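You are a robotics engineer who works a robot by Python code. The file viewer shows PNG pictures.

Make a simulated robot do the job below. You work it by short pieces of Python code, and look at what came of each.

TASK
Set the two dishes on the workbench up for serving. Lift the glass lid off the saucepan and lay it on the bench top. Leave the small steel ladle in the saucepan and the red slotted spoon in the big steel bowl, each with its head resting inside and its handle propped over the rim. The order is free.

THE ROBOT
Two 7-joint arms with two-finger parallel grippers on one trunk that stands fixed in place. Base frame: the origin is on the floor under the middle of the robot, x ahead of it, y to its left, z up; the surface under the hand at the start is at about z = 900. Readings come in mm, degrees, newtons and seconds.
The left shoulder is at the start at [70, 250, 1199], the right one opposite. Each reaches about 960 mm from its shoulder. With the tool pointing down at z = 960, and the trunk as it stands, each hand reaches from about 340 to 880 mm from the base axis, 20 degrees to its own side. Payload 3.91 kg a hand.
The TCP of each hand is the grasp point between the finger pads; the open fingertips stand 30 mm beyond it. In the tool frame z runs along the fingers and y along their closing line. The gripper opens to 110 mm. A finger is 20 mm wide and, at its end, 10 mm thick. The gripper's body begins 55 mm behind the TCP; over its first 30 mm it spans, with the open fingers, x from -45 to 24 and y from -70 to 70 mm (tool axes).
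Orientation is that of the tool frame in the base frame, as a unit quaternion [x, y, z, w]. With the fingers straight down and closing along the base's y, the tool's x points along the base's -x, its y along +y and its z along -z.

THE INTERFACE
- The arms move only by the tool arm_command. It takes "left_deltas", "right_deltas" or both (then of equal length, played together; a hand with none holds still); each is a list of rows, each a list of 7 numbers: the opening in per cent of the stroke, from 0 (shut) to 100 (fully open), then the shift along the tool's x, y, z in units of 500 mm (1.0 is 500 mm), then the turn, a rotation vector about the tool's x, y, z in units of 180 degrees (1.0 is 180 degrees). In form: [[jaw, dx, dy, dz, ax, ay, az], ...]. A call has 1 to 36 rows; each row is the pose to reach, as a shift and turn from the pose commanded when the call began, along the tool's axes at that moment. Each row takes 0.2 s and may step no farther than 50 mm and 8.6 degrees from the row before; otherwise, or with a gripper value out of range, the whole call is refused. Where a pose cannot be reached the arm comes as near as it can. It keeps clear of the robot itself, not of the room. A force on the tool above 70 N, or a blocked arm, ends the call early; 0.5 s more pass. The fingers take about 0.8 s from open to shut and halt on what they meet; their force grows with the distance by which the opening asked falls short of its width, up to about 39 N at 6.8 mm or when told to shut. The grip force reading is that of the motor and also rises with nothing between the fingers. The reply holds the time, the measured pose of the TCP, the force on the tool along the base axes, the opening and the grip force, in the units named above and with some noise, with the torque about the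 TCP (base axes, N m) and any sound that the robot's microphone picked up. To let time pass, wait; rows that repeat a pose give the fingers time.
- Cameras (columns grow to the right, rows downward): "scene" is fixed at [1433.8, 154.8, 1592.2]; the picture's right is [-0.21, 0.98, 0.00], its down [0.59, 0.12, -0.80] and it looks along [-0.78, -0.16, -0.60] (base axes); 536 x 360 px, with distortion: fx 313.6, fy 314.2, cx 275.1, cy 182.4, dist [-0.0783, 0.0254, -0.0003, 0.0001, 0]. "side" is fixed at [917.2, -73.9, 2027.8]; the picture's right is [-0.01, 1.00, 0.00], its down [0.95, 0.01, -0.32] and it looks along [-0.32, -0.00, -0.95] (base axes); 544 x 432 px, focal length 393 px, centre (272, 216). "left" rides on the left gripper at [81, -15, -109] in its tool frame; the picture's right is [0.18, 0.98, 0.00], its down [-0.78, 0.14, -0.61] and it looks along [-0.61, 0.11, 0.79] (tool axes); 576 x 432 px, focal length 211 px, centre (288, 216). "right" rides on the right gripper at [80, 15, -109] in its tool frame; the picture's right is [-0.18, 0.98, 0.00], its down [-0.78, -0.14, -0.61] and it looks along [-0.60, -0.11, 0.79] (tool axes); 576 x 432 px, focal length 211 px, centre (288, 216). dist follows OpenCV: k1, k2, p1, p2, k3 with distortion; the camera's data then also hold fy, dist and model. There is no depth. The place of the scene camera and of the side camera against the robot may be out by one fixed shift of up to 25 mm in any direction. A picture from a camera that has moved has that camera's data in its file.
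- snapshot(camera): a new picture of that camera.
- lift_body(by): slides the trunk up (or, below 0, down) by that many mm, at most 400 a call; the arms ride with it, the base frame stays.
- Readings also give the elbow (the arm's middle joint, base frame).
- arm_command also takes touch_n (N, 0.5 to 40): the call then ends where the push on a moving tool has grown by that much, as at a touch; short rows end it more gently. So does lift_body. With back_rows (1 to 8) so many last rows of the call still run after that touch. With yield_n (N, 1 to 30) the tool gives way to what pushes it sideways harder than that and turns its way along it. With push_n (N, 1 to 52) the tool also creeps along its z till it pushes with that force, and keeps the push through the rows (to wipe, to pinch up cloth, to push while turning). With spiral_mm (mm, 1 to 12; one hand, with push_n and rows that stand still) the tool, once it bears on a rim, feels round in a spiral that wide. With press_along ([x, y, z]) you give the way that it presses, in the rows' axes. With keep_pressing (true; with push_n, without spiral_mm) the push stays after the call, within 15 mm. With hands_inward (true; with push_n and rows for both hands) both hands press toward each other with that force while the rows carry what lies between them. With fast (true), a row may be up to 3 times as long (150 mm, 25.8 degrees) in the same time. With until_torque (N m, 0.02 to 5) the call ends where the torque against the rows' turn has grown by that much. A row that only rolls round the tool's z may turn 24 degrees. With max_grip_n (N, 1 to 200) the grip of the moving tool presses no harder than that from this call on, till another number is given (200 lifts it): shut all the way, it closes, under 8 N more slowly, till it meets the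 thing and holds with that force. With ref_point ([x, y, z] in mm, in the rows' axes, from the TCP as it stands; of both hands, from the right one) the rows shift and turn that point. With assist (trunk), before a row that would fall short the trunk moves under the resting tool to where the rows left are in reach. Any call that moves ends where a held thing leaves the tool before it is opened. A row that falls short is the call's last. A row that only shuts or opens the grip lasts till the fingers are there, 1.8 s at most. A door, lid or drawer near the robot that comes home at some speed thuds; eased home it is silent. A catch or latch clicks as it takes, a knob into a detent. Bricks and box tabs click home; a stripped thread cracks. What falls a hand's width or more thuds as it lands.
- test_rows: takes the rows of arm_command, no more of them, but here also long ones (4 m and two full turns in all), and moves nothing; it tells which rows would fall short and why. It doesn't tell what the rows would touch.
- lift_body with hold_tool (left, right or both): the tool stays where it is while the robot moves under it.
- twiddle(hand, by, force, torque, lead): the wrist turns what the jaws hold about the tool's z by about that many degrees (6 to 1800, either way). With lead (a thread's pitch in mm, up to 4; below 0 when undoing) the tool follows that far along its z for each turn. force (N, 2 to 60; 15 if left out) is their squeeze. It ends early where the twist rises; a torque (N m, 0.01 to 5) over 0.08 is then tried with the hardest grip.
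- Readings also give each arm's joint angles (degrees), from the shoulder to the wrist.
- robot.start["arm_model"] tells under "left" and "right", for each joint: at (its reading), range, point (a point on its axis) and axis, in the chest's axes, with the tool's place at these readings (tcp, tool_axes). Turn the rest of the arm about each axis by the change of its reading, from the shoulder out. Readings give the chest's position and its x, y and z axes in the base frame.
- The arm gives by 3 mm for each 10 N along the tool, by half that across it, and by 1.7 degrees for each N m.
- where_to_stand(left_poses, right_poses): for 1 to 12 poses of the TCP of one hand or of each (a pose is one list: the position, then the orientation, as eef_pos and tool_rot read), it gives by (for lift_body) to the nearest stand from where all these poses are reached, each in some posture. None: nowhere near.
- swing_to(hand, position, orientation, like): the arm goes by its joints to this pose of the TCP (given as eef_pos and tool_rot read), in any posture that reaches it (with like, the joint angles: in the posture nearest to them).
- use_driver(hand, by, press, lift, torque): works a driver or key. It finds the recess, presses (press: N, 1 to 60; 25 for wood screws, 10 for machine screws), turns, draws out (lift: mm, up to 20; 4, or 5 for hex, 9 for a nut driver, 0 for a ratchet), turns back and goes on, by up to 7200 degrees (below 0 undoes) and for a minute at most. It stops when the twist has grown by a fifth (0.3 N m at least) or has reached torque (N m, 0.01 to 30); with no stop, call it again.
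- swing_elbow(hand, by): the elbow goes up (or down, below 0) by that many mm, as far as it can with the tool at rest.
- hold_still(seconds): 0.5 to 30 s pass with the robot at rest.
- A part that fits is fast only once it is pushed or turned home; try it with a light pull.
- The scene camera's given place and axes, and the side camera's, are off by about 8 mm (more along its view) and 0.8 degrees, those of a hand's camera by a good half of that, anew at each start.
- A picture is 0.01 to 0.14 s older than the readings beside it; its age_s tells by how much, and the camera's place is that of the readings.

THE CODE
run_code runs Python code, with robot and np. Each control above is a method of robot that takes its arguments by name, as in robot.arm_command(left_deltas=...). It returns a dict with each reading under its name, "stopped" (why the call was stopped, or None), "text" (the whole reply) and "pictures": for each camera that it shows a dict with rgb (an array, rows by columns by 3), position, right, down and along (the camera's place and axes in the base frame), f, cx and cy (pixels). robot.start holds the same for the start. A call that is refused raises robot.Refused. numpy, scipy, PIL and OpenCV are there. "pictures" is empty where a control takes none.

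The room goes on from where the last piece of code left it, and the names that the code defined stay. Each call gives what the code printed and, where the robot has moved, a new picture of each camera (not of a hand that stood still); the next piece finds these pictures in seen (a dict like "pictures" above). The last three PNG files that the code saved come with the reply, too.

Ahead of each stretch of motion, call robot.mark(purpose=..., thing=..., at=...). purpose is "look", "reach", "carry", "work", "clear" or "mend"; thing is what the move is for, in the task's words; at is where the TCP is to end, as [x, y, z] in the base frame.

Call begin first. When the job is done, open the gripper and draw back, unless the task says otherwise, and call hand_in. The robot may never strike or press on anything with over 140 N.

Request:
begin()

```text
The code runs in /workdir/runs/start0.
time_s: 0.0
left_eef_pos: [648.6, 109.5, 1243.5]
left_tool_rot: [0.0, 1.0, 0.001, 0.0]
left_wrist_force: [0.5, 0.1, 0.7]
left_moment: [0.03, 0.0, 0.02]
left_grip_width: 109.8
left_finger_force: 0.2
left_joint angles: [102.7, 21.7, -73.4, 74.7, -83.7, 113.3, -124.0]
left_elbow: [436.4, 379.4, 1287.8]
right_eef_pos: [471.0, -449.6, 1345.2]
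right_tool_rot: [0.0, 1.0, 0.001, 0.0]
right_wrist_force: [-0.3, -0.4, 0.5]
right_moment: [0.0, -0.05, 0.05]
right_grip_width: 109.8
right_finger_force: 0.0
right_joint angles: [-8.7, 127.1, 29.9, 93.8, -51.2, 102.7, -158.8]
right_elbow: [123.9, -563.8, 1441.9]
trunk travel left (down, up): [-634.0, 306.0]
chest position: [4.9, -0.9, 1200.2]
chest axes: [[1.0, 0.0004, -0.0036], [-0.0004, 1.0, 0.0011], [0.0036, -0.0011, 1.0]]
at 0 s; pictures: scene, right, left, side
```

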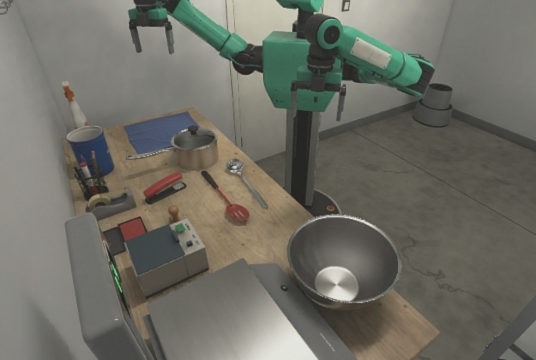

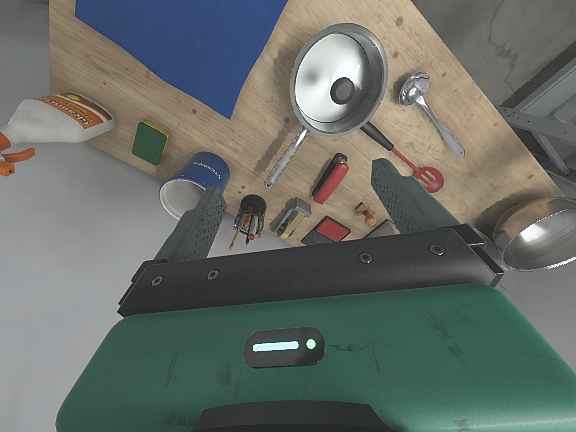

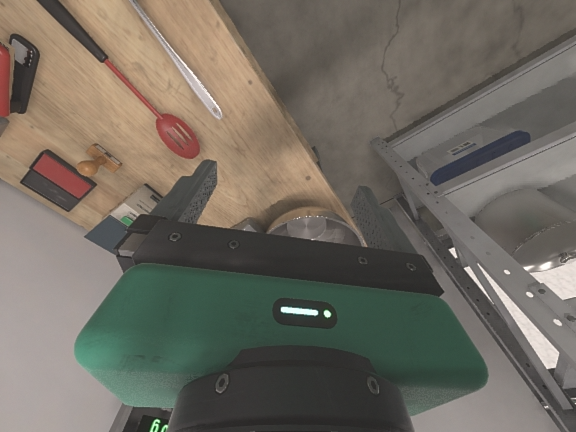

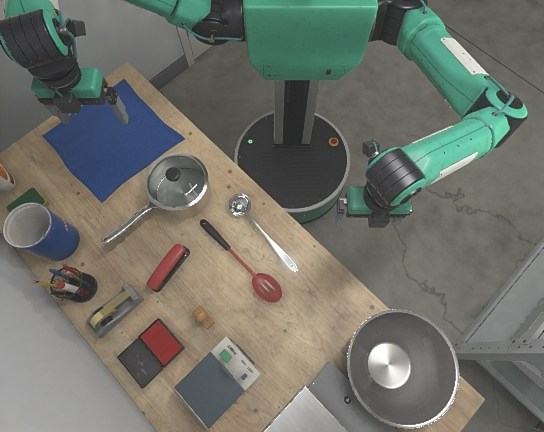

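```python
from PIL import Image
import cv2, json
S=robot.start
print([k for k in S.keys()])
for k,p in S['pictures'].items():
    print(k,{a:(b if a!='rgb' else b.shape) for a,b in p.items()})
print(S['arm_model'])
def crop(p,box,sc,name,grid=True):
    im=p['rgb'] if isinstance(p,dict) else p
    x0,y0,x1,y1=box
    c=cv2.resize(np.ascontiguousarray(im[y0:y1,x0:x1]),None,fx=sc,fy=sc,interpolation=cv2.INTER_CUBIC)
    if grid:
        st=10 if sc>=6 else 20
        for x in range((x0//st+1)*st,x1,st):
            X=int((x-x0+0.5)*sc); cv2.line(c,(X,0),(X,8),(255,255,0),1); cv2.putText(c,str(x),(X-12,20),0,0.4,(255,255,0),1)
        for y in range((y0//st+1)*st,y1,st):
            Y=int((y-y0+0.5)*sc); cv2.line(c,(0,Y),(8,Y),(255,255,0),1); cv2.putText(c,str(y),(10,Y+4),0,0.4,(255,255,0),1)
    Image.fromarray(c).save(name)
    return c
P0=S['pictures']
crop(P0['side'],(90,130,330,330),5,'a.png')
crop(P0['scene'],(110,100,290,240),6,'b.png')
crop(P0['right'],(250,0,490,210),5,'c.png')
```

```text
['stopped', 'text', 'time_s', 'left_eef_pos', 'left_tool_rot', 'left_wrist_force', 'left_moment', 'left_grip_width', 'left_finger_force', 'left_joint angles', 'left_elbow', 'right_eef_pos', 'right_tool_rot', 'right_wrist_force', 'right_moment', 'right_grip_width', 'right_finger_force', 'right_joint angles', 'right_elbow', 'trunk travel left (down, up)', 'chest position', 'chest axes', 'pictures', 'arm_model']
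scene {'position': array([1433.8,  154.8, 1592.2]), 'right': array([-0.2056,  0.9786,  0.    ]), 'down': array([ 0.5873,  0.1234, -0.7999]), 'along': array([-0.7828, -0.1645, -0.6002]), 'f': 313.6, 'cx': 275.1, 'cy': 182.4, 'fy': 314.2, 'dist': array([-0.0783,  0.0254, -0.0003,  0.0001,  0.    ]), 'model': 'radial', 'age_s': 0.019, 'rgb': (360, 536, 3)}
right {'position': array([ 389.2, -433.8, 1453.8]), 'right': array([1.771e-01, 9.842e-01, 8.000e-04]), 'down': array([ 0.7759, -0.1401,  0.6151]), 'along': array([ 0.6055, -0.1083, -0.7884]), 'f': 211.4, 'cx': 288.0, 'cy': 216.0, 'age_s': 0.043, 'rgb': (432, 576, 3)}
left {'position': array([ 566.9,   94.8, 1352.2]), 'right': array([-1.793e-01,  9.838e-01, -3.000e-04]), 'down': array([0.7751, 0.1415, 0.6158]), 'along': array([ 0.6058,  0.1102, -0.788 ]), 'f': 211.4, 'cx': 288.0, 'cy': 216.0, 'age_s': 0.025, 'rgb': (432, 576, 3)}
side {'position': array([ 917.2,  -73.9, 2027.8]), 'right': array([-0.0067,  1.    ,  0.    ]), 'down': array([ 0.9469,  0.0064, -0.3215]), 'along': array([-0.3215, -0.0022, -0.9469]), 'f': 393.0, 'cx': 272.0, 'cy': 216.0, 'age_s': 0.026, 'rgb': (432, 544, 3)}
{'left': {'at': [102.66, 21.73, -73.42, 74.71, -83.75, 113.31, -123.99], 'range': [[-66.0, 170.0], [-23.0, 147.0], [-147.0, 147.0], [2.0, 144.0], [-164.0, 164.0], [-115.0, 115.0], [-172.0, 172.0]], 'point': [[65.7, 175.7, 0.4], [65.7, 251.3, 0.3], [174.3, 295.8, 25.1], [433.5, 381.8, 90.0], [510.1, 303.5, 139.5], [638.7, 112.1, 240.1], [639.1, 112.1, 185.1]], 'axis': [[0.0, -1.0, 0.0011], [-0.2226, 0.0011, 0.9749], [-0.9056, -0.3705, -0.2064], [0.3164, -0.2661, -0.9106], [-0.5113, 0.7607, -0.3999], [0.8288, 0.5596, 0.0048], [-0.0066, 0.0012, 1.0]], 'slides': [False, False, False, False, False, False, False], 'tcp': [640.0, 111.9, 50.1], 'tool_axes':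 [[-1.0, -0.0007, -0.0066], [-0.0006, 1.0, -0.0012], [0.0066, -0.0012, -1.0]]}, 'right': {'at': [-8.72, 127.11, 29.92, 93.81, -51.16, 102.66, -158.8], 'range': [[-66.0, 170.0], [-23.0, 147.0], [-147.0, 147.0], [2.0, 144.0], [-164.0, 164.0], [-115.0, 115.0], [-172.0, 172.0]], 'point': [[65.7, -173.1, 0.8], [65.7, -248.7, 0.8], [76.4, -344.3, 72.6], [119.7, -561.4, 245.2], [230.2, -535.0, 284.0], [458.7, -446.1, 340.5], [459.0, -446.2, 285.6]], 'axis': [[0.0, -1.0, 0.0011], [-0.989, 0.0002, 0.148], [0.0893, -0.7968, 0.5976], [-0.391, 0.5237, 0.7568], [0.9081, 0.3535, 0.2246], [-0.362, 0.9322, -0.0034], [0.0065, -0.0012, -1.0]], 'slides': [False, False, False, False, False, False, False], 'tcp': [459.9, -446.3, 150.6], 'tool_axes': [[-1.0, -0.0003, -0.0065], [-0.0003, 1.0, -0.0012], [0.0065, -0.0012, -1.0]]}}
at 0 s; pictures: a.png, b.png, c.png
```

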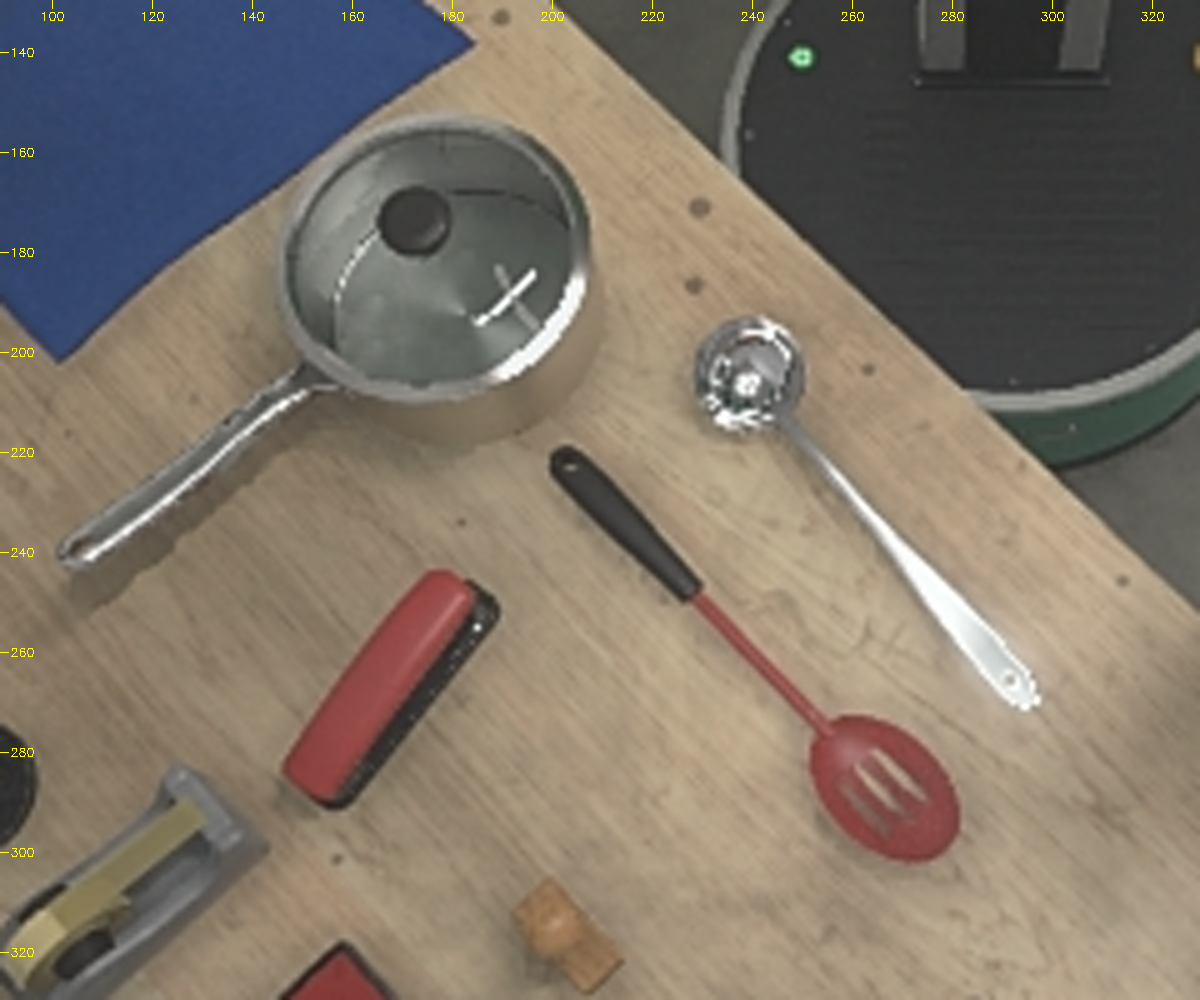

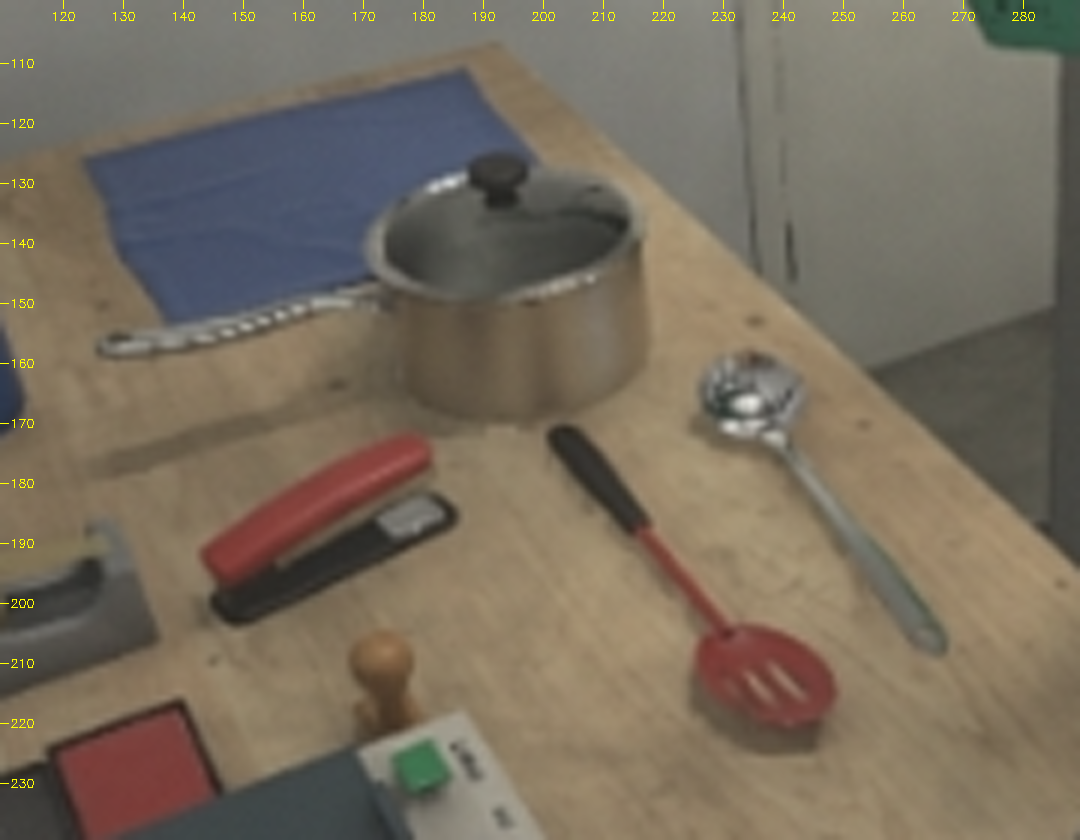

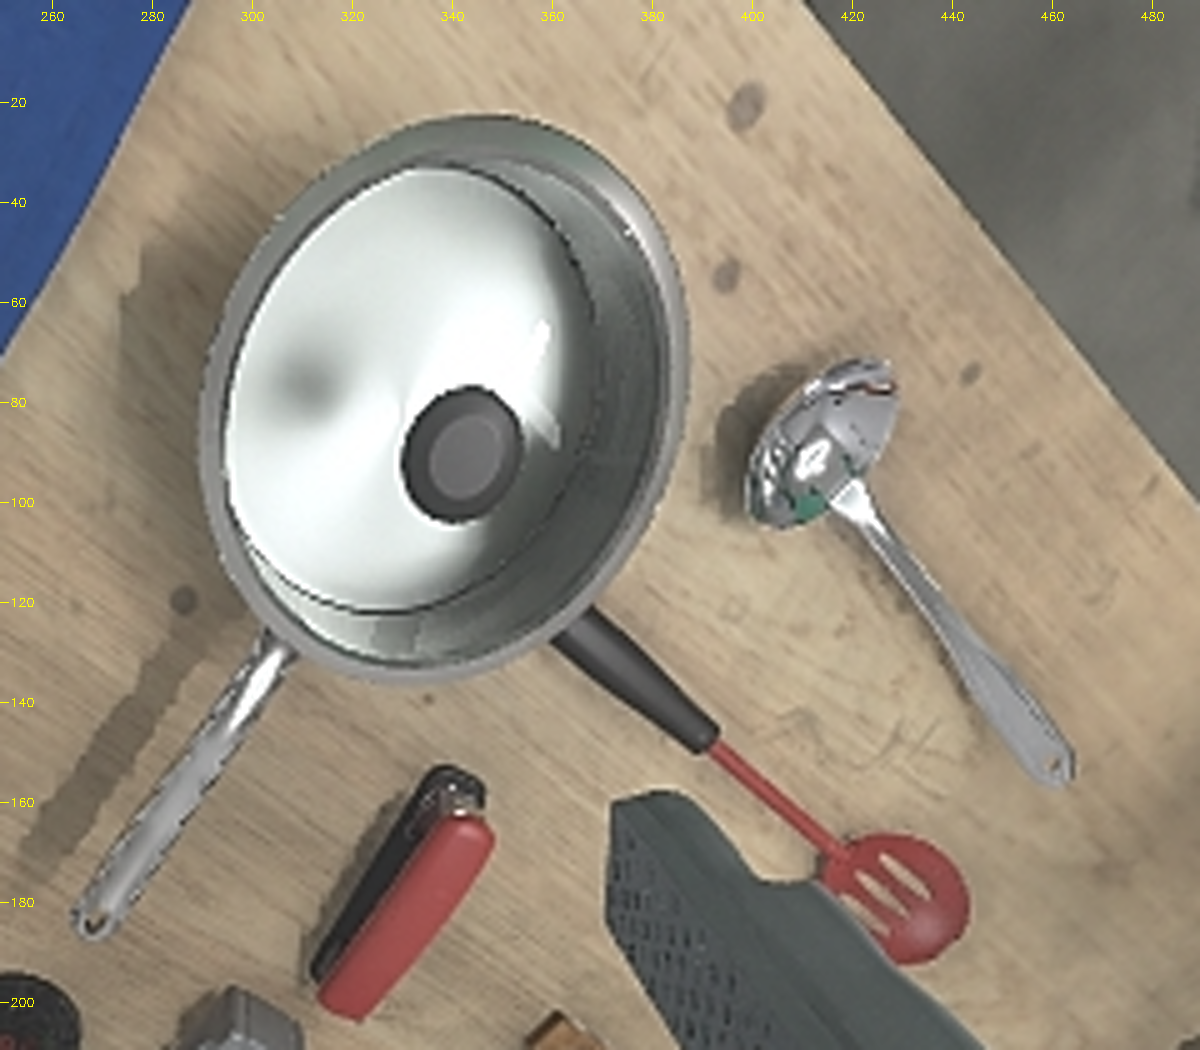

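```python
crop(P0['left'],(0,0,380,250),3,'a.png')
crop(P0['scene'],(240,190,450,360),5,'b.png')
crop(P0['side'],(290,270,500,432),5,'c.png')
```

```text
at 0 s; pictures: a.png, b.png, c.png
```

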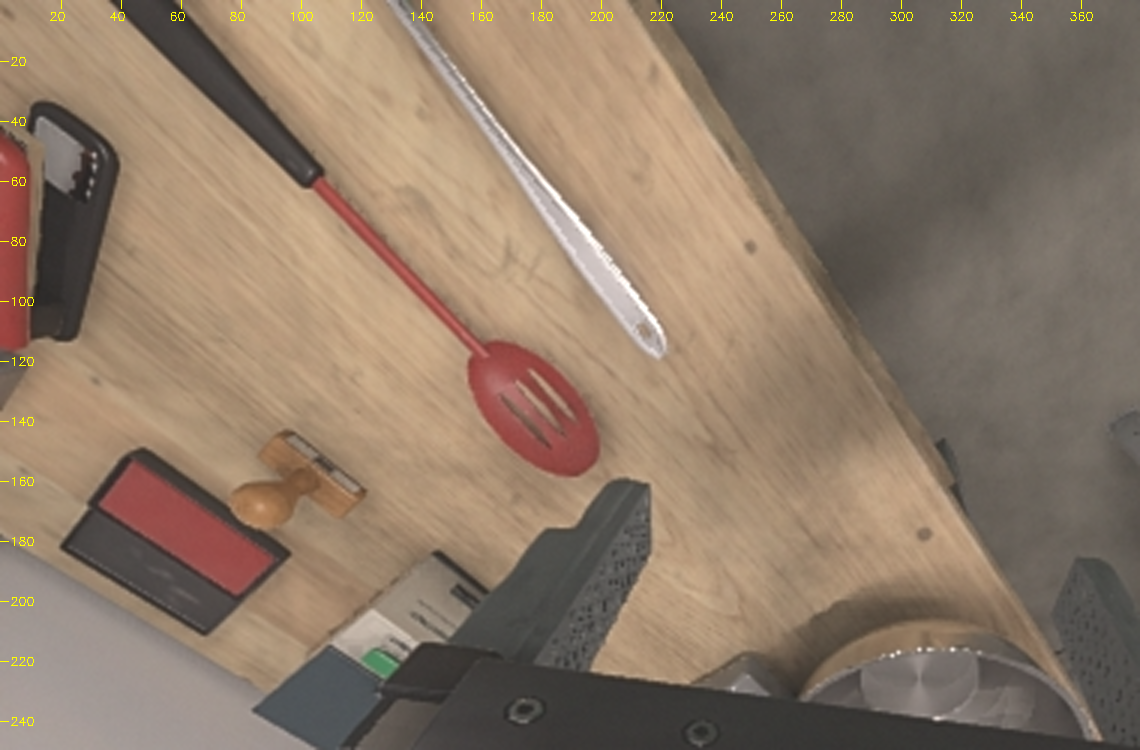

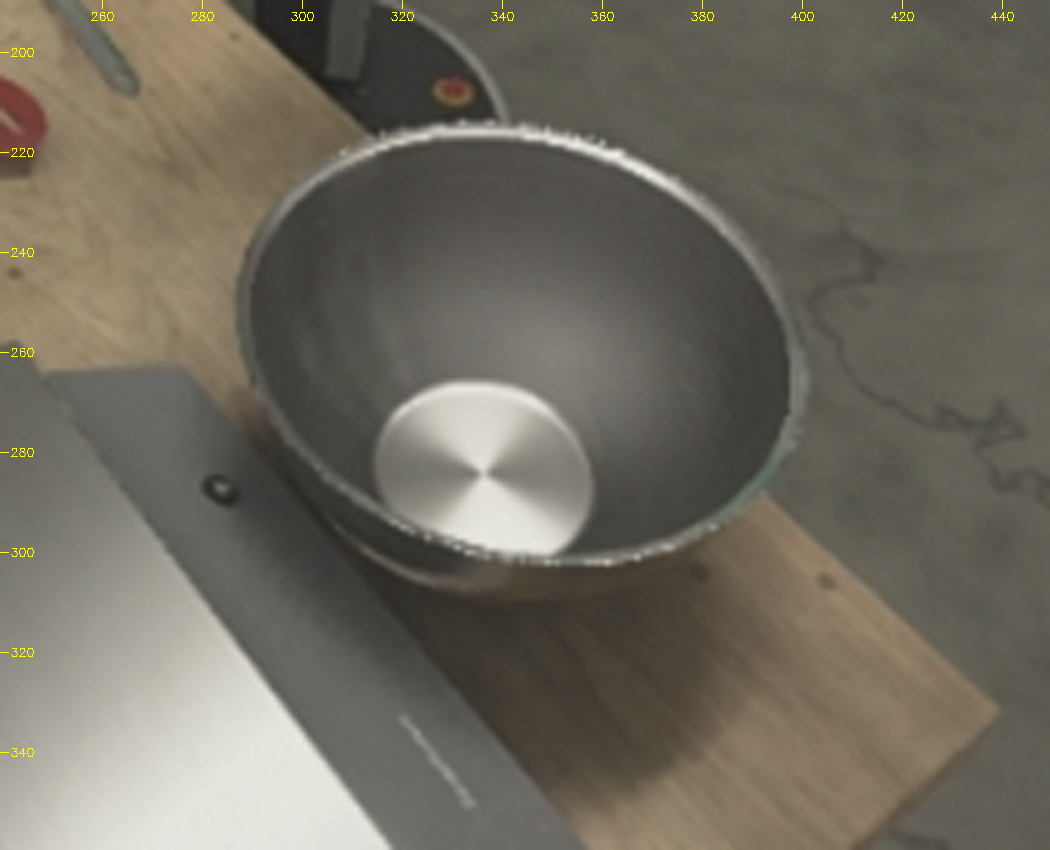

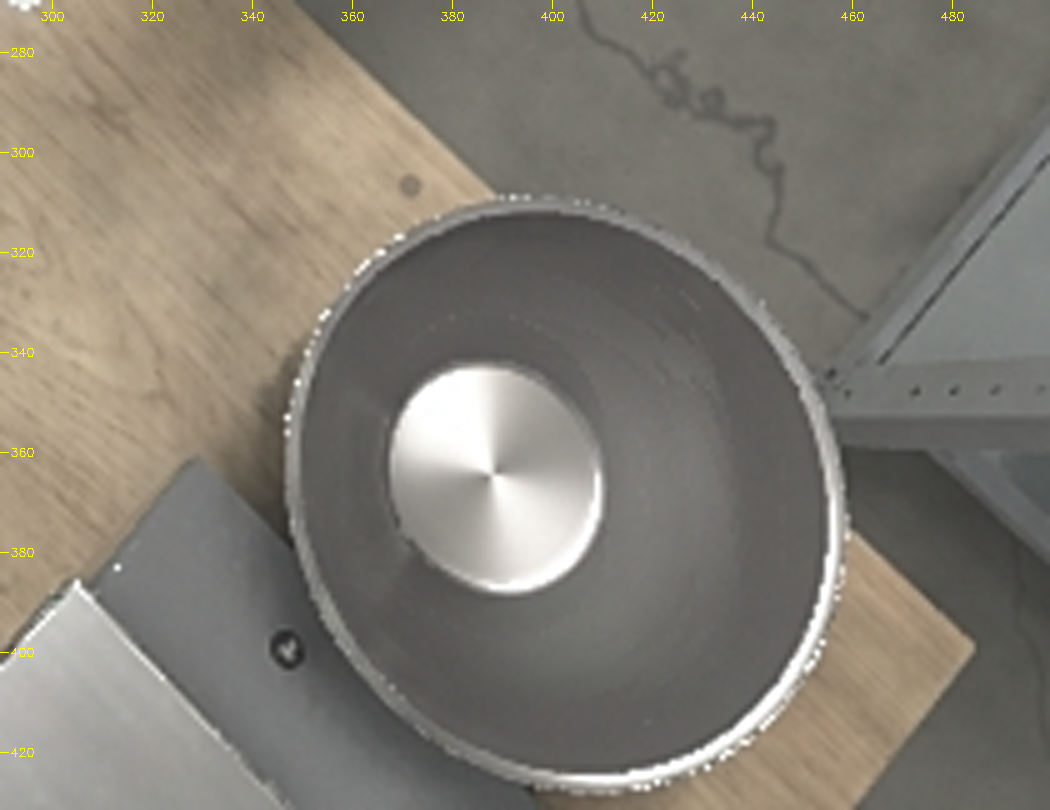

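```python
crop(P0['side'],(0,40,400,432),3,'a.png')
crop(P0['right'],(0,0,576,290),2,'b.png')
crop(P0['scene'],(50,70,450,360),3,'c.png')
```

```text
at 0 s; pictures: a.png, b.png, c.png
```

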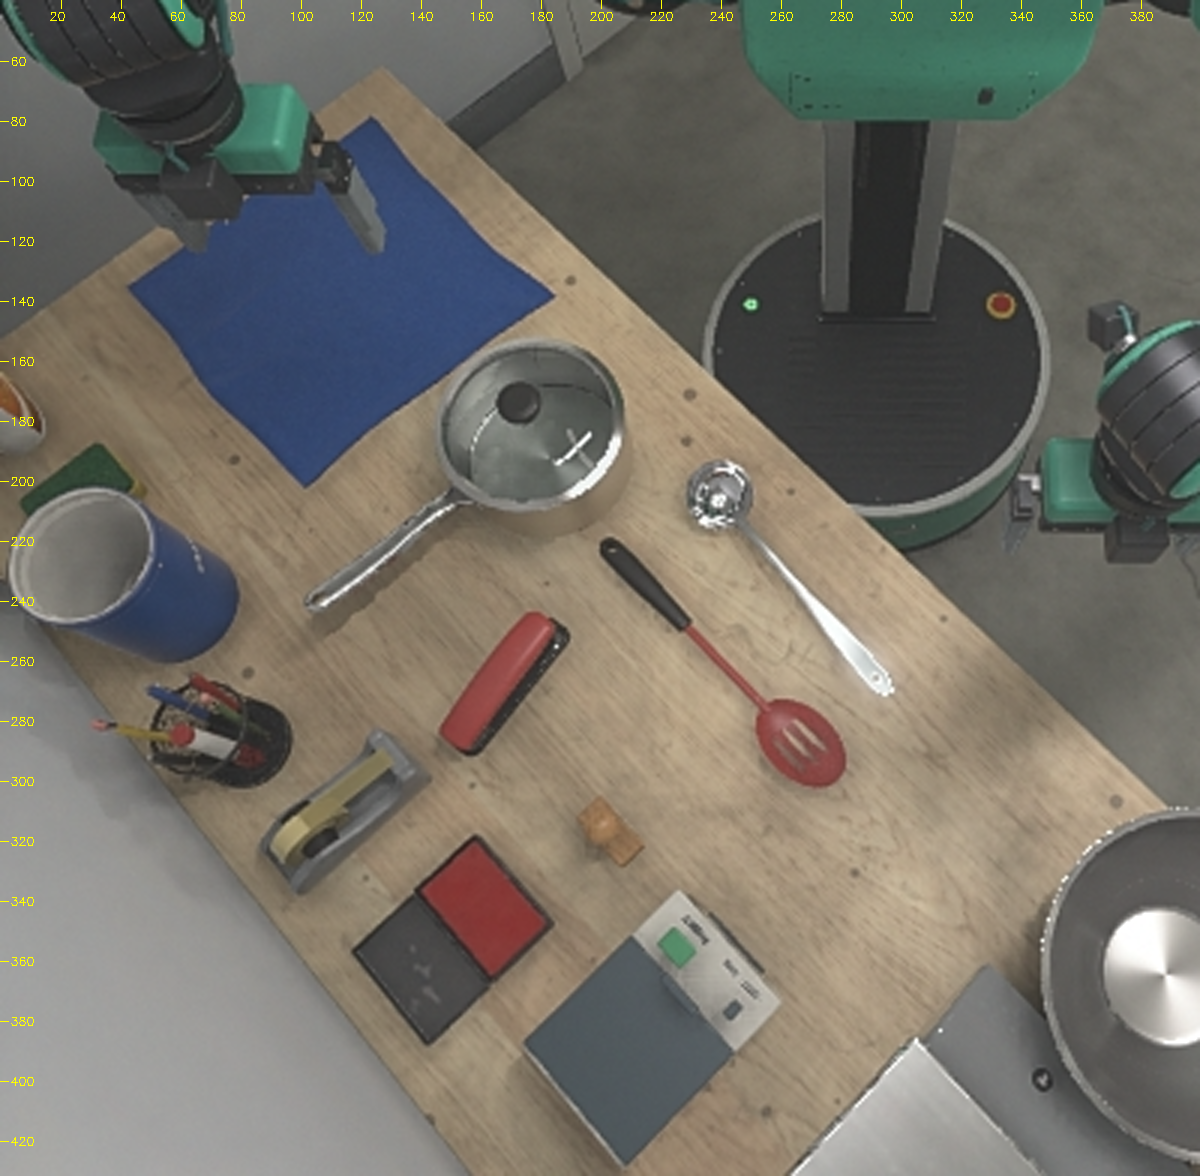

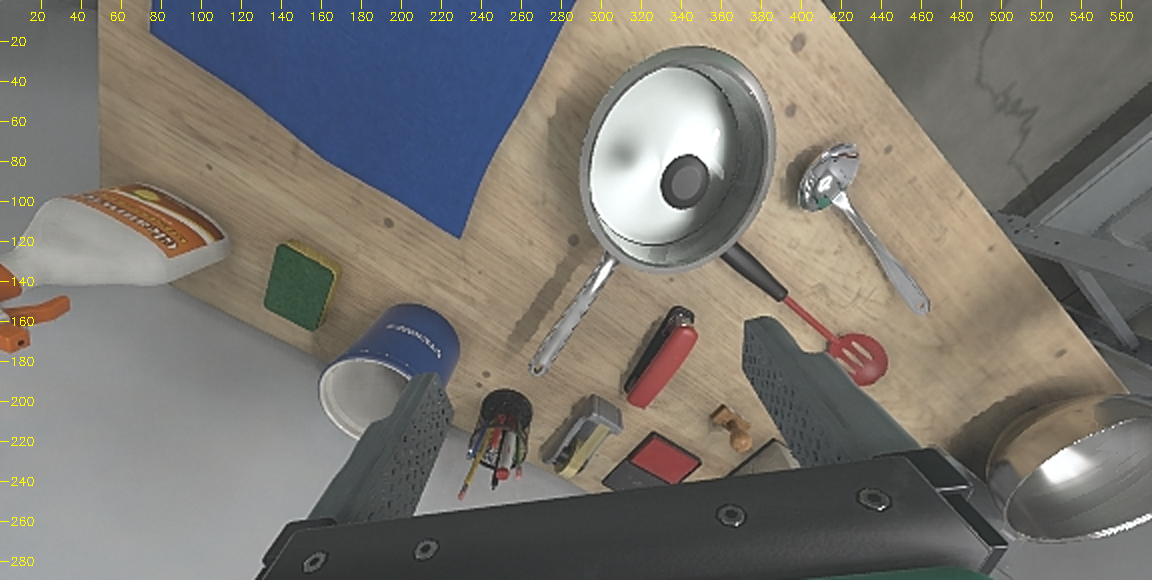

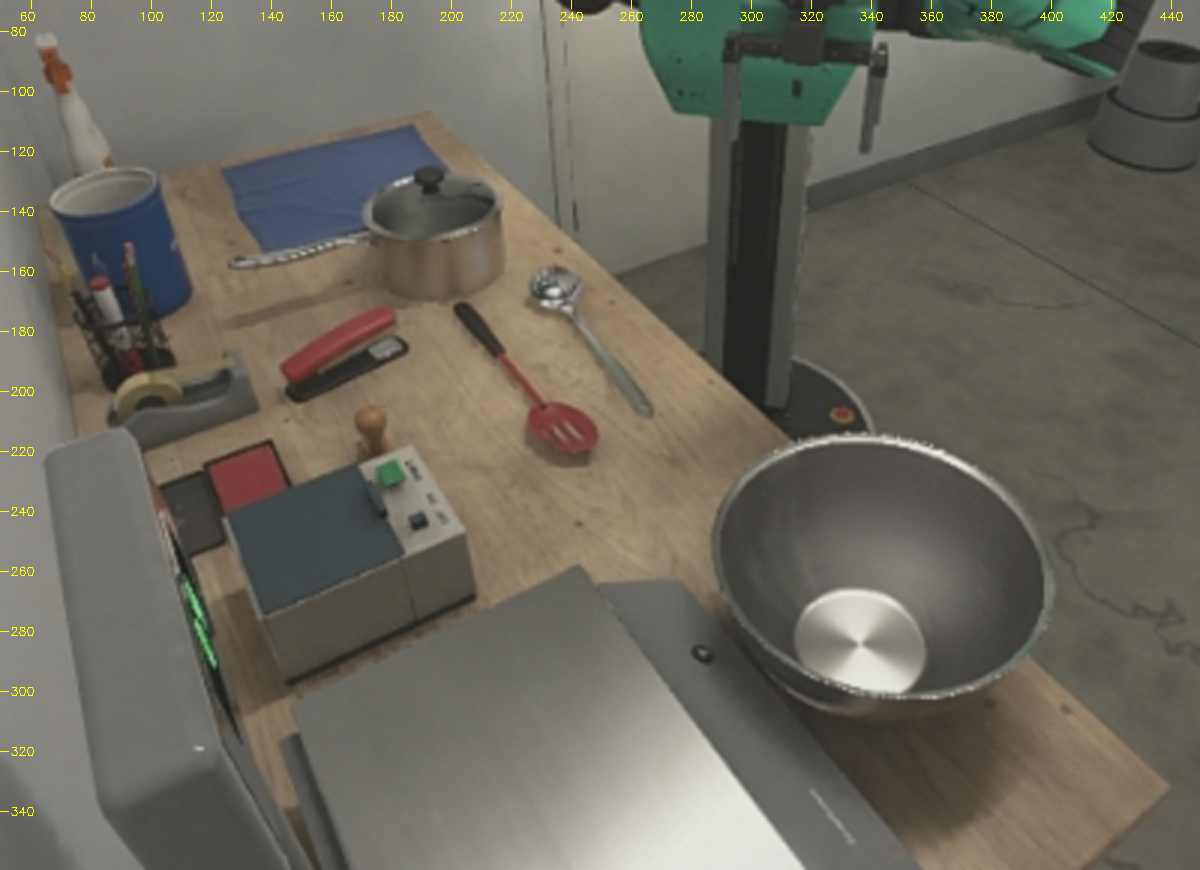

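```python
from scipy.spatial.transform import Rotation as Rot
from scipy.optimize import least_squares
np.set_printoptions(precision=2,suppress=True,linewidth=160)
class Cam:
    def __init__(s,p,d=None):
        s.p=p; s.C=np.array(p['position'],float)
        R=np.array([p['right'],p['down'],p['along']],float).T
        u,_,vt=np.linalg.svd(R); R=u@vt
        if d is not None:   # correction in camera axes
            s.C=s.C+R@np.array(d[:3]); R=R@Rot.from_rotvec(np.radians(d[3:6])).as_matrix()
        s.R=R; s.fx=p['f']; s.fy=p.get('fy',p['f']); s.cx=p['cx']-0.5; s.cy=p['cy']-0.5
        s.dist=np.array(p.get('dist',np.zeros(5)),float)
        s.K=np.array([[s.fx,0,s.cx],[0,s.fy,s.cy],[0,0,1]])
    def proj(s,X):
        X=np.atleast_2d(X); c=(X-s.C)@s.R; x=c[:,0]/c[:,2]; y=c[:,1]/c[:,2]
        k1,k2,p1,p2,k3=s.dist; r2=x*x+y*y; f=1+k1*r2+k2*r2**2+k3*r2**3
        xd=x*f+2*p1*x*y+p2*(r2+2*x*x); yd=y*f+p1*(r2+2*y*y)+2*p2*x*y
        return np.stack([s.fx*xd+s.cx,s.fy*yd+s.cy],1)
    def ray(s,uv):
        q=cv2.undistortPoints(np.array([[uv]],float),s.K,s.dist)[0,0]
        d=s.R@np.array([q[0],q[1],1]); return d/np.linalg.norm(d)
    def at(s,uv,z):
        d=s.ray(uv); return s.C+d*(z-s.C[2])/d[2]
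def tri(obs):
    A=np.zeros((3,3));b=np.zeros(3)
    for c,uv in obs:
        d=c.ray(uv);M=np.eye(3)-np.outer(d,d);A+=M;b+=M@c.C
    X=np.linalg.solve(A,b)
    r=least_squares(lambda X:np.concatenate([c.proj(X)[0]-uv for c,uv in obs]),X)
    return r.x,r.fun
OBS={
'A':dict(side=(229.5,170.9),right=(398.7,20.9),scene=(235.3,152.8)),
'B':dict(side=(228.3,186.7),right=(394.7,54.5)),
'C':dict(side=(263.1,203.3),right=(443.5,74.3),scene=(253.5,170.2)),
'D':dict(side=(313.9,245.7),right=(493.5,145.5),scene=(286.3,196.7),left=(249.5,81.5)),
'E':dict(side=(181.7,233.9),right=(335.1,139.1)),
'F':dict(side=(156.9,301.3),scene=(145,209.5),left=(31.2,126.2)),
'G':dict(side=(371.6,306.6),right=(530,176),left=(307.5,177.5)),
'H':dict(side=(77.5,192.8),right=(194,111),scene=(126.3,150.3)),
'I':dict(side=(82.2,263.8),right=(242.5,186.5)),
'J':dict(side=(284.5,330.5),scene=(242.3,244.1)),
'K':dict(right=(286.2,119.6),scene=(165.5,163.5)),
'Cl':dict(side=(101.1,202.3),right=(229,119)),
'T1':dict(side=(484.7,398.9),scene=(439.5,331.7)),
'T2':dict(side=(127.5,61.8),scene=(192.5,106.3)),
'lhole':dict(side=(291.5,265.5),right=(460.1,152.7),scene=(264.2,205.5),left=(214.5,109.5)),
'knob':dict(side=(172.1,173.1),right=(342.3,90.9),scene=(192.5,127.3)),
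'sjoint':dict(side=(228.5,248.5),right=(391.9,148.5),scene=(216.3,187.8),left=(104.8,59.8)),
'phole':dict(side=(104.5,239.5),right=(268.3,183.7),scene=(129,156.8)),
'bowlc':dict(side=(388.1,364.7),scene=(336.3,284.3),left=(305.8,226)),
'estop':dict(side=(333.2,140.5),scene=(330.1,207.5)),
}
flat=['A','B','C','D','E','F','G','H','I','J','K','Cl','T1','T2']
names=['side','scene','left','right']
cams={n:Cam(P0[n]) for n in names}
X0={k:tri([(cams[n],uv) for n,uv in o.items()]) for k,o in OBS.items()}
for k in X0: print(k,X0[k])
keys=list(OBS)
def res(v):
    d=v[:24].reshape(4,6); sh=v[24:27]; zt=v[27]; X=v[28:].reshape(-1,3)
    cs={n:Cam(P0[n],d[i]) for i,n in enumerate(names)}
    for n in ('side','scene'): cs[n].C=cs[n].C+sh
    r=[]
    for k,x in zip(keys,X):
        for n,uv in OBS[k].items(): r+=list((cs[n].proj(x)[0]-uv)/0.5)
        if k in flat: r.append((x[2]-zt)/(0.5 if len(k)==1 else 2))
    for i,n in enumerate(names):
        s=1 if i<2 else 0.55
        r+=list(d[i,:3]/(5*s))+list(d[i,3:]/(0.5*s))
    r+=list(sh/12)
    return np.array(r)
v0=np.concatenate([np.zeros(27),[900],np.concatenate([X0[k][0] for k in keys])])
r=least_squares(res,v0,loss='soft_l1')
v=r.x; print(v[:24].reshape(4,6),v[24:28],r.cost)
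cov=np.linalg.inv(r.jac.T@r.jac); sd=np.sqrt(np.diag(cov)); print(sd[24:31])
D={n:v[:24].reshape(4,6)[i] for i,n in enumerate(names)}; SH=v[24:27]
def mk(n,p):
    c=Cam(p,D[n])
    if n in('side','scene'): c.C=c.C+SH
    return c
cams={n:mk(n,P0[n]) for n in names}
for k,o in OBS.items(): print(k,*tri([(cams[n],uv) for n,uv in o.items()]))
```

```text
A (array([ 384.24, -216.64,  908.2 ]), array([-2.39, -1.86,  0.05,  0.88,  3.54,  1.16]))
B (array([ 436.1 , -211.54,  891.67]), array([ 0.29, -0.31, -0.16,  0.14]))
C (array([ 490.86, -109.94,  908.67]), array([-2.49, -2.29, -0.18,  1.36,  3.95,  1.23]))
D (array([633.78,  34.  , 927.19]), array([ -4.31,  -0.31,   1.55, -12.35,   2.18,  -0.63,  -3.1 ,   8.74]))
E (array([ 591.7 , -344.  ,  894.54]), array([ 0.45, -0.25, -0.35,  0.26]))
F (array([ 785.5 , -403.17,  900.09]), array([-1.57, -2.39,  3.71,  4.16, -1.48,  1.88]))
G (array([794.67, 196.28, 906.21]), array([-3.35, -3.17, -2.47,  1.14,  4.97,  2.65]))
H (array([ 463.95, -674.4 ,  909.44]), array([-0.68, -1.23, -1.11,  1.81,  3.71,  1.8 ]))
I (array([ 685.31, -626.95,  895.07]), array([ 0.57, -0.02, -0.56,  0.34]))
J (array([873.01, -46.45, 935.61]), array([-2.59,  1.02,  2.86, -0.41]))
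K (array([ 518.43, -463.63,  915.67]), array([-1.59,  1.2 ,  3.26, -0.12]))
Cl (array([ 494.43, -598.84,  898.72]), array([ 0.3 , -0.05, -0.23,  0.14]))
T1 (array([1035.2 ,  446.64,  944.57]), array([-6.18,  1.15,  5.38, -1.37]))
T2 (array([  -6.22, -577.88,  924.2 ]), array([-1.65,  0.72,  2.78, -0.29]))
lhole (array([680.97, -25.27, 912.72]), array([-2.55, -3.08, -1.18,  0.9 ,  3.86,  0.6 ,  0.23,  1.3 ]))
knob (array([ 459.06, -353.35, 1048.07]), array([-1.57, -1.67, -0.24,  1.02,  3.31,  1.41]))
sjoint (array([ 635.4 , -204.44,  915.36]), array([-1.18, -2.09, -0.81,  0.62,  4.53,  2.19, -1.02,  0.94]))
phole (array([ 636.42, -528.24, 1002.92]), array([-0.47, -1.52, -1.12,  2.15,  2.81,  2.04]))
bowlc (array([945.04, 219.75, 914.19]), array([-6.22, -3.92,  3.58,  2.53,  1.56,  4.27]))
estop (array([-48.49, 209.95, 321.82]), array([-2.43,  0.67,  3.11, -0.67]))
[[-1.38  0.02  6.45  0.65 -0.6   0.17]
 [ 1.16 -0.27 -3.59  0.25  0.4  -0.11]
 [ 0.77  1.47 -4.06 -0.01  0.06 -0.13]
 [-0.68 -0.98  2.59  0.15 -0.81 -0.02]] [  3.93   1.22 -19.95 897.23] 55.81532527042446
[7.75 6.19 7.11 5.53 3.39 2.68 5.54]
A [ 382.91 -221.    896.71] [-0.1  -0.12 -0.    0.05  0.16  0.07]
B [ 435.3  -221.82  894.67] [ 0.18 -0.18 -0.09  0.09]
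C [ 490.35 -114.77  896.9 ] [-0.05 -0.22 -0.05  0.12  0.21  0.08]
D [635.    30.33 912.98] [ -0.86   2.83   2.21 -13.8   -1.69  -1.21  -3.93   8.27]
E [ 587.92 -352.63  896.16] [ 0.06 -0.03 -0.04  0.03]
F [ 783.89 -404.78  897.76] [ 0.11  0.05  0.02  0.11 -0.09 -0.02]
G [793.98 187.23 898.58] [-0.18 -0.25 -0.2   0.4   0.43 -0.05]
H [ 458.53 -682.91  897.3 ] [ 0.06 -0.   -0.1   0.08  0.12  0.03]
I [ 678.92 -632.31  896.67] [-0.17  0.01  0.17 -0.1 ]
J [859.39 -51.72 898.69] [-0.08  0.03  0.09 -0.01]
K [ 518.   -468.07  897.58] [-0.03  0.02  0.06 -0.  ]
Cl [ 490.48 -604.9   899.7 ] [-0.1   0.02  0.07 -0.05]
T1 [1023.32  457.56  896.06] [-0.14  0.03  0.13 -0.03]
T2 [ -35.45 -594.71  895.35] [-0.16  0.07  0.28 -0.03]
lhole [682.15 -29.65 899.88] [ 0.47  0.21 -0.28 -0.21 -0.21 -0.42  0.02  0.07]
knob [ 458.3  -357.42 1037.24] [ 0.1  -0.02 -0.04  0.01 -0.06 -0.03]
sjoint [ 635.08 -210.72  906.85] [ 0.31  0.23 -0.16 -0.03  0.15 -0.06 -0.13 -0.02]
phole [ 633.06 -533.63  991.81] [ 0.45 -0.03 -0.02 -0.12 -0.67 -0.17]
bowlc [943.38 218.34 901.11] [-0.1  -0.03 -0.1   0.03  0.21  0.08]
estop [-90.28 208.51 268.59] [ 0.04 -0.01 -0.05  0.01]
at 0 s; pictures: none, as the robot has not moved
```

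```python
OBS['D']['right']=(493.5,145.5)
del OBS['D']['right']
r=least_squares(res,v,loss='soft_l1')
v=r.x; print(v[:24].reshape(4,6),v[24:28],r.cost)
D={n:v[:24].reshape(4,6)[i] for i,n in enumerate(names)}; SH=v[24:27]
cams={n:mk(n,P0[n]) for n in names}
for k,o in OBS.items(): print(k,*tri([(cams[n],uv) for n,uv in o.items()]))
def pose(rd,h): return np.array(rd[h+'_eef_pos'],float),Rot.from_quat(rd[h+'_tool_rot']).as_matrix()
def finger_lines(p,R,w):
    L=[]
    for s in(1,-1):
        q=np.array([[-10,s*w/2,30],[10,s*w/2,30],[10,s*(w/2+10),30],[-10,s*(w/2+10),30],[-10,s*w/2,30]])
        L.append(p+q@R.T)
    return L
def over(cam,box,sc,name,lines=(),pts=(),col=(0,255,0)):
    c=crop(cam.p,box,sc,name)
    for L in lines:
        uv=(cam.proj(np.array(L))-np.array(box[:2])+0.5)*sc
        cv2.polylines(c,[np.round(uv*16).astype(np.int32)],False,col,1,cv2.LINE_AA,4)
    for X in pts:
        uv=(cam.proj(np.array(X))[0]-np.array(box[:2])+0.5)*sc
        cv2.drawMarker(c,(int(uv[0]),int(uv[1])),(255,0,255),cv2.MARKER_CROSS,10,1)
    Image.fromarray(c).save(name); return c
FL=finger_lines(*pose(S,'left'),110); FR=finger_lines(*pose(S,'right'),110)
a=over(cams['side'],(40,70,140,140),6,'t.png',FR); b=over(cams['side'],(325,170,425,240),6,'t.png',FL)
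c=over(cams['scene'],(105,0,205,70),6,'t.png',FR); d=over(cams['scene'],(270,65,370,135),6,'t.png',FL)
a2=over(cams['left'],(150,140,430,240),4,'t.png',FL); b2=over(cams['right'],(160,140,440,240),4,'t.png',FR)
import os; os.remove('t.png')
Image.fromarray(np.vstack([np.hstack([a,b]),np.hstack([c,d])])).save('a.png')
Image.fromarray(np.vstack([a2,b2])).save('b.png')
```

```text
[[-1.67 -0.34  6.84  0.59 -0.6   0.16]
 [ 1.3  -0.07 -4.06  0.22  0.38 -0.1 ]
 [ 0.71  1.53 -4.71 -0.01  0.06 -0.14]
 [-0.59 -1.03  2.88  0.11 -0.87 -0.  ]] [  3.37   0.87 -19.16 897.48] 12.819620526838076
A [ 383.55 -221.59  897.08] [-0.13 -0.04  0.03  0.02  0.1   0.07]
B [ 435.87 -222.49  895.14] [ 0.12 -0.12 -0.06  0.06]
C [ 490.9  -115.49  897.16] [-0.12 -0.12  0.03  0.06  0.11  0.11]
D [622.58  34.1  898.35] [ 0.04 -0.07  0.06  0.06 -0.07  0.02]
E [ 588.23 -353.18  896.52] [ 0.03 -0.01 -0.02  0.02]
F [ 783.97 -405.41  897.97] [ 0.08  0.01  0.02  0.1  -0.07  0.  ]
G [794.49 186.94 897.76] [-0.21 -0.03 -0.03  0.15  0.25 -0.03]
H [ 458.79 -683.36  897.38] [ 0.07 -0.02 -0.13  0.11  0.16  0.05]
I [ 679.16 -632.89  896.78] [-0.18  0.01  0.18 -0.11]
J [859.48 -52.15 898.91] [-0.07  0.03  0.08 -0.01]
K [ 518.33 -468.52  897.86] [-0.03  0.03  0.07 -0.  ]
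Cl [ 490.76 -605.33  899.82] [-0.08  0.01  0.06 -0.04]
T1 [1023.37  457.43  896.3 ] [-0.12  0.02  0.11 -0.03]
T2 [ -34.54 -595.01  895.56] [-0.16  0.07  0.28 -0.03]
lhole [682.32 -30.25 899.68] [ 0.42  0.26 -0.14 -0.43 -0.27 -0.33 -0.08  0.17]
knob [ 458.62 -357.86 1037.65] [ 0.11  0.01 -0.04  0.   -0.07 -0.05]
sjoint [ 635.12 -211.39  906.93] [ 0.27  0.2  -0.12 -0.21  0.11 -0.06 -0.16  0.09]
phole [ 633.23 -534.11  992.08] [ 0.45 -0.03 -0.03 -0.11 -0.65 -0.17]
bowlc [943.4  218.14 901.27] [-0.05 -0.05 -0.09  0.04  0.14  0.07]
estop [-89.17 207.88 268.81] [ 0.04 -0.01 -0.06  0.01]
at 0 s; pictures: a.png, b.png
```

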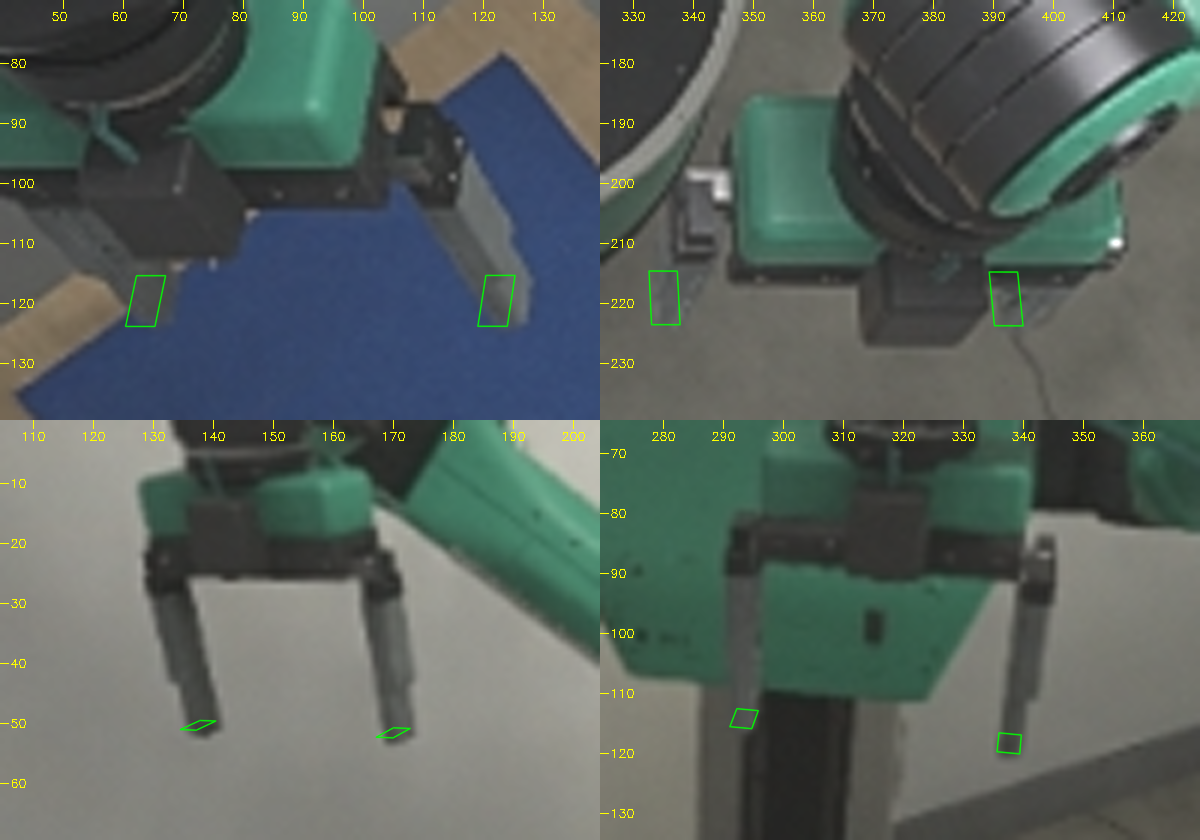

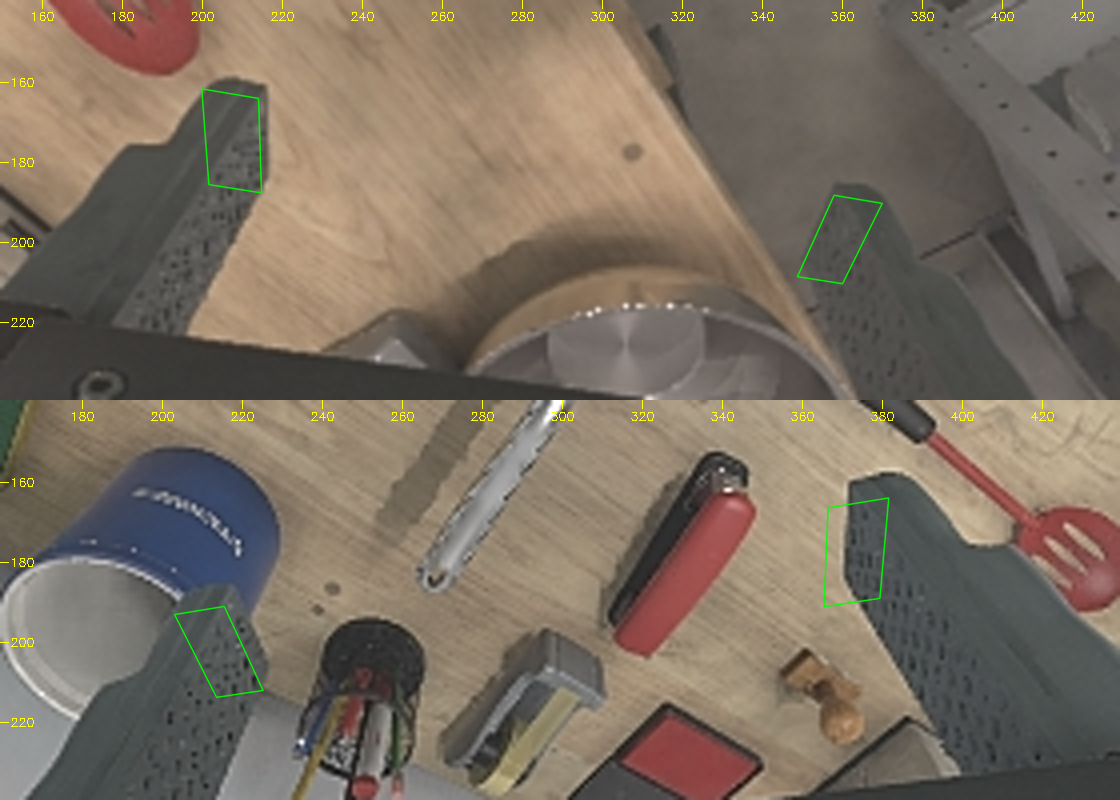

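```python
def enh(im,box):
    x0,y0,x1,y1=box; o=im.astype(float).copy(); s=o[y0:y1,x0:x1]; lo,hi=np.percentile(s,1),np.percentile(s,99.5)
    return np.clip((o-lo)/(hi-lo)*255,0,255).astype(np.uint8)
def tile(items,name,ncol=2):
    ims=[crop(enh(p['rgb'],b),b,sc,'/tmp/t.png') for p,b,sc in items]
    while len(ims)%ncol: ims.append(np.zeros_like(ims[0]))
    Image.fromarray(np.vstack([np.hstack(ims[i:i+ncol]) for i in range(0,len(ims),ncol)])).save(name)
tile([(P0['side'],(50,100,90,135),10),(P0['side'],(105,100,145,135),10),(P0['side'],(322,200,362,235),10),
      (P0['scene'],(133,30,178,65),10)[:1]+((134,30,174,65),10),(P0['scene'],(275,95,315,130),10),(P0['scene'],(318,95,358,130),10)],'a.png',3)
tile([(P0['left'],(185,150,245,200),10),(P0['left'],(330,175,390,225),10),(P0['right'],(190,175,250,225),10),(P0['right'],(350,150,410,200),10)],'b.png')
tile([(P0['left'],(110,200,460,340),3),(P0['right'],(130,215,480,355),3)],'c.png',1)
```

```text
at 0 s; pictures: b.png, t.png, c.png
```

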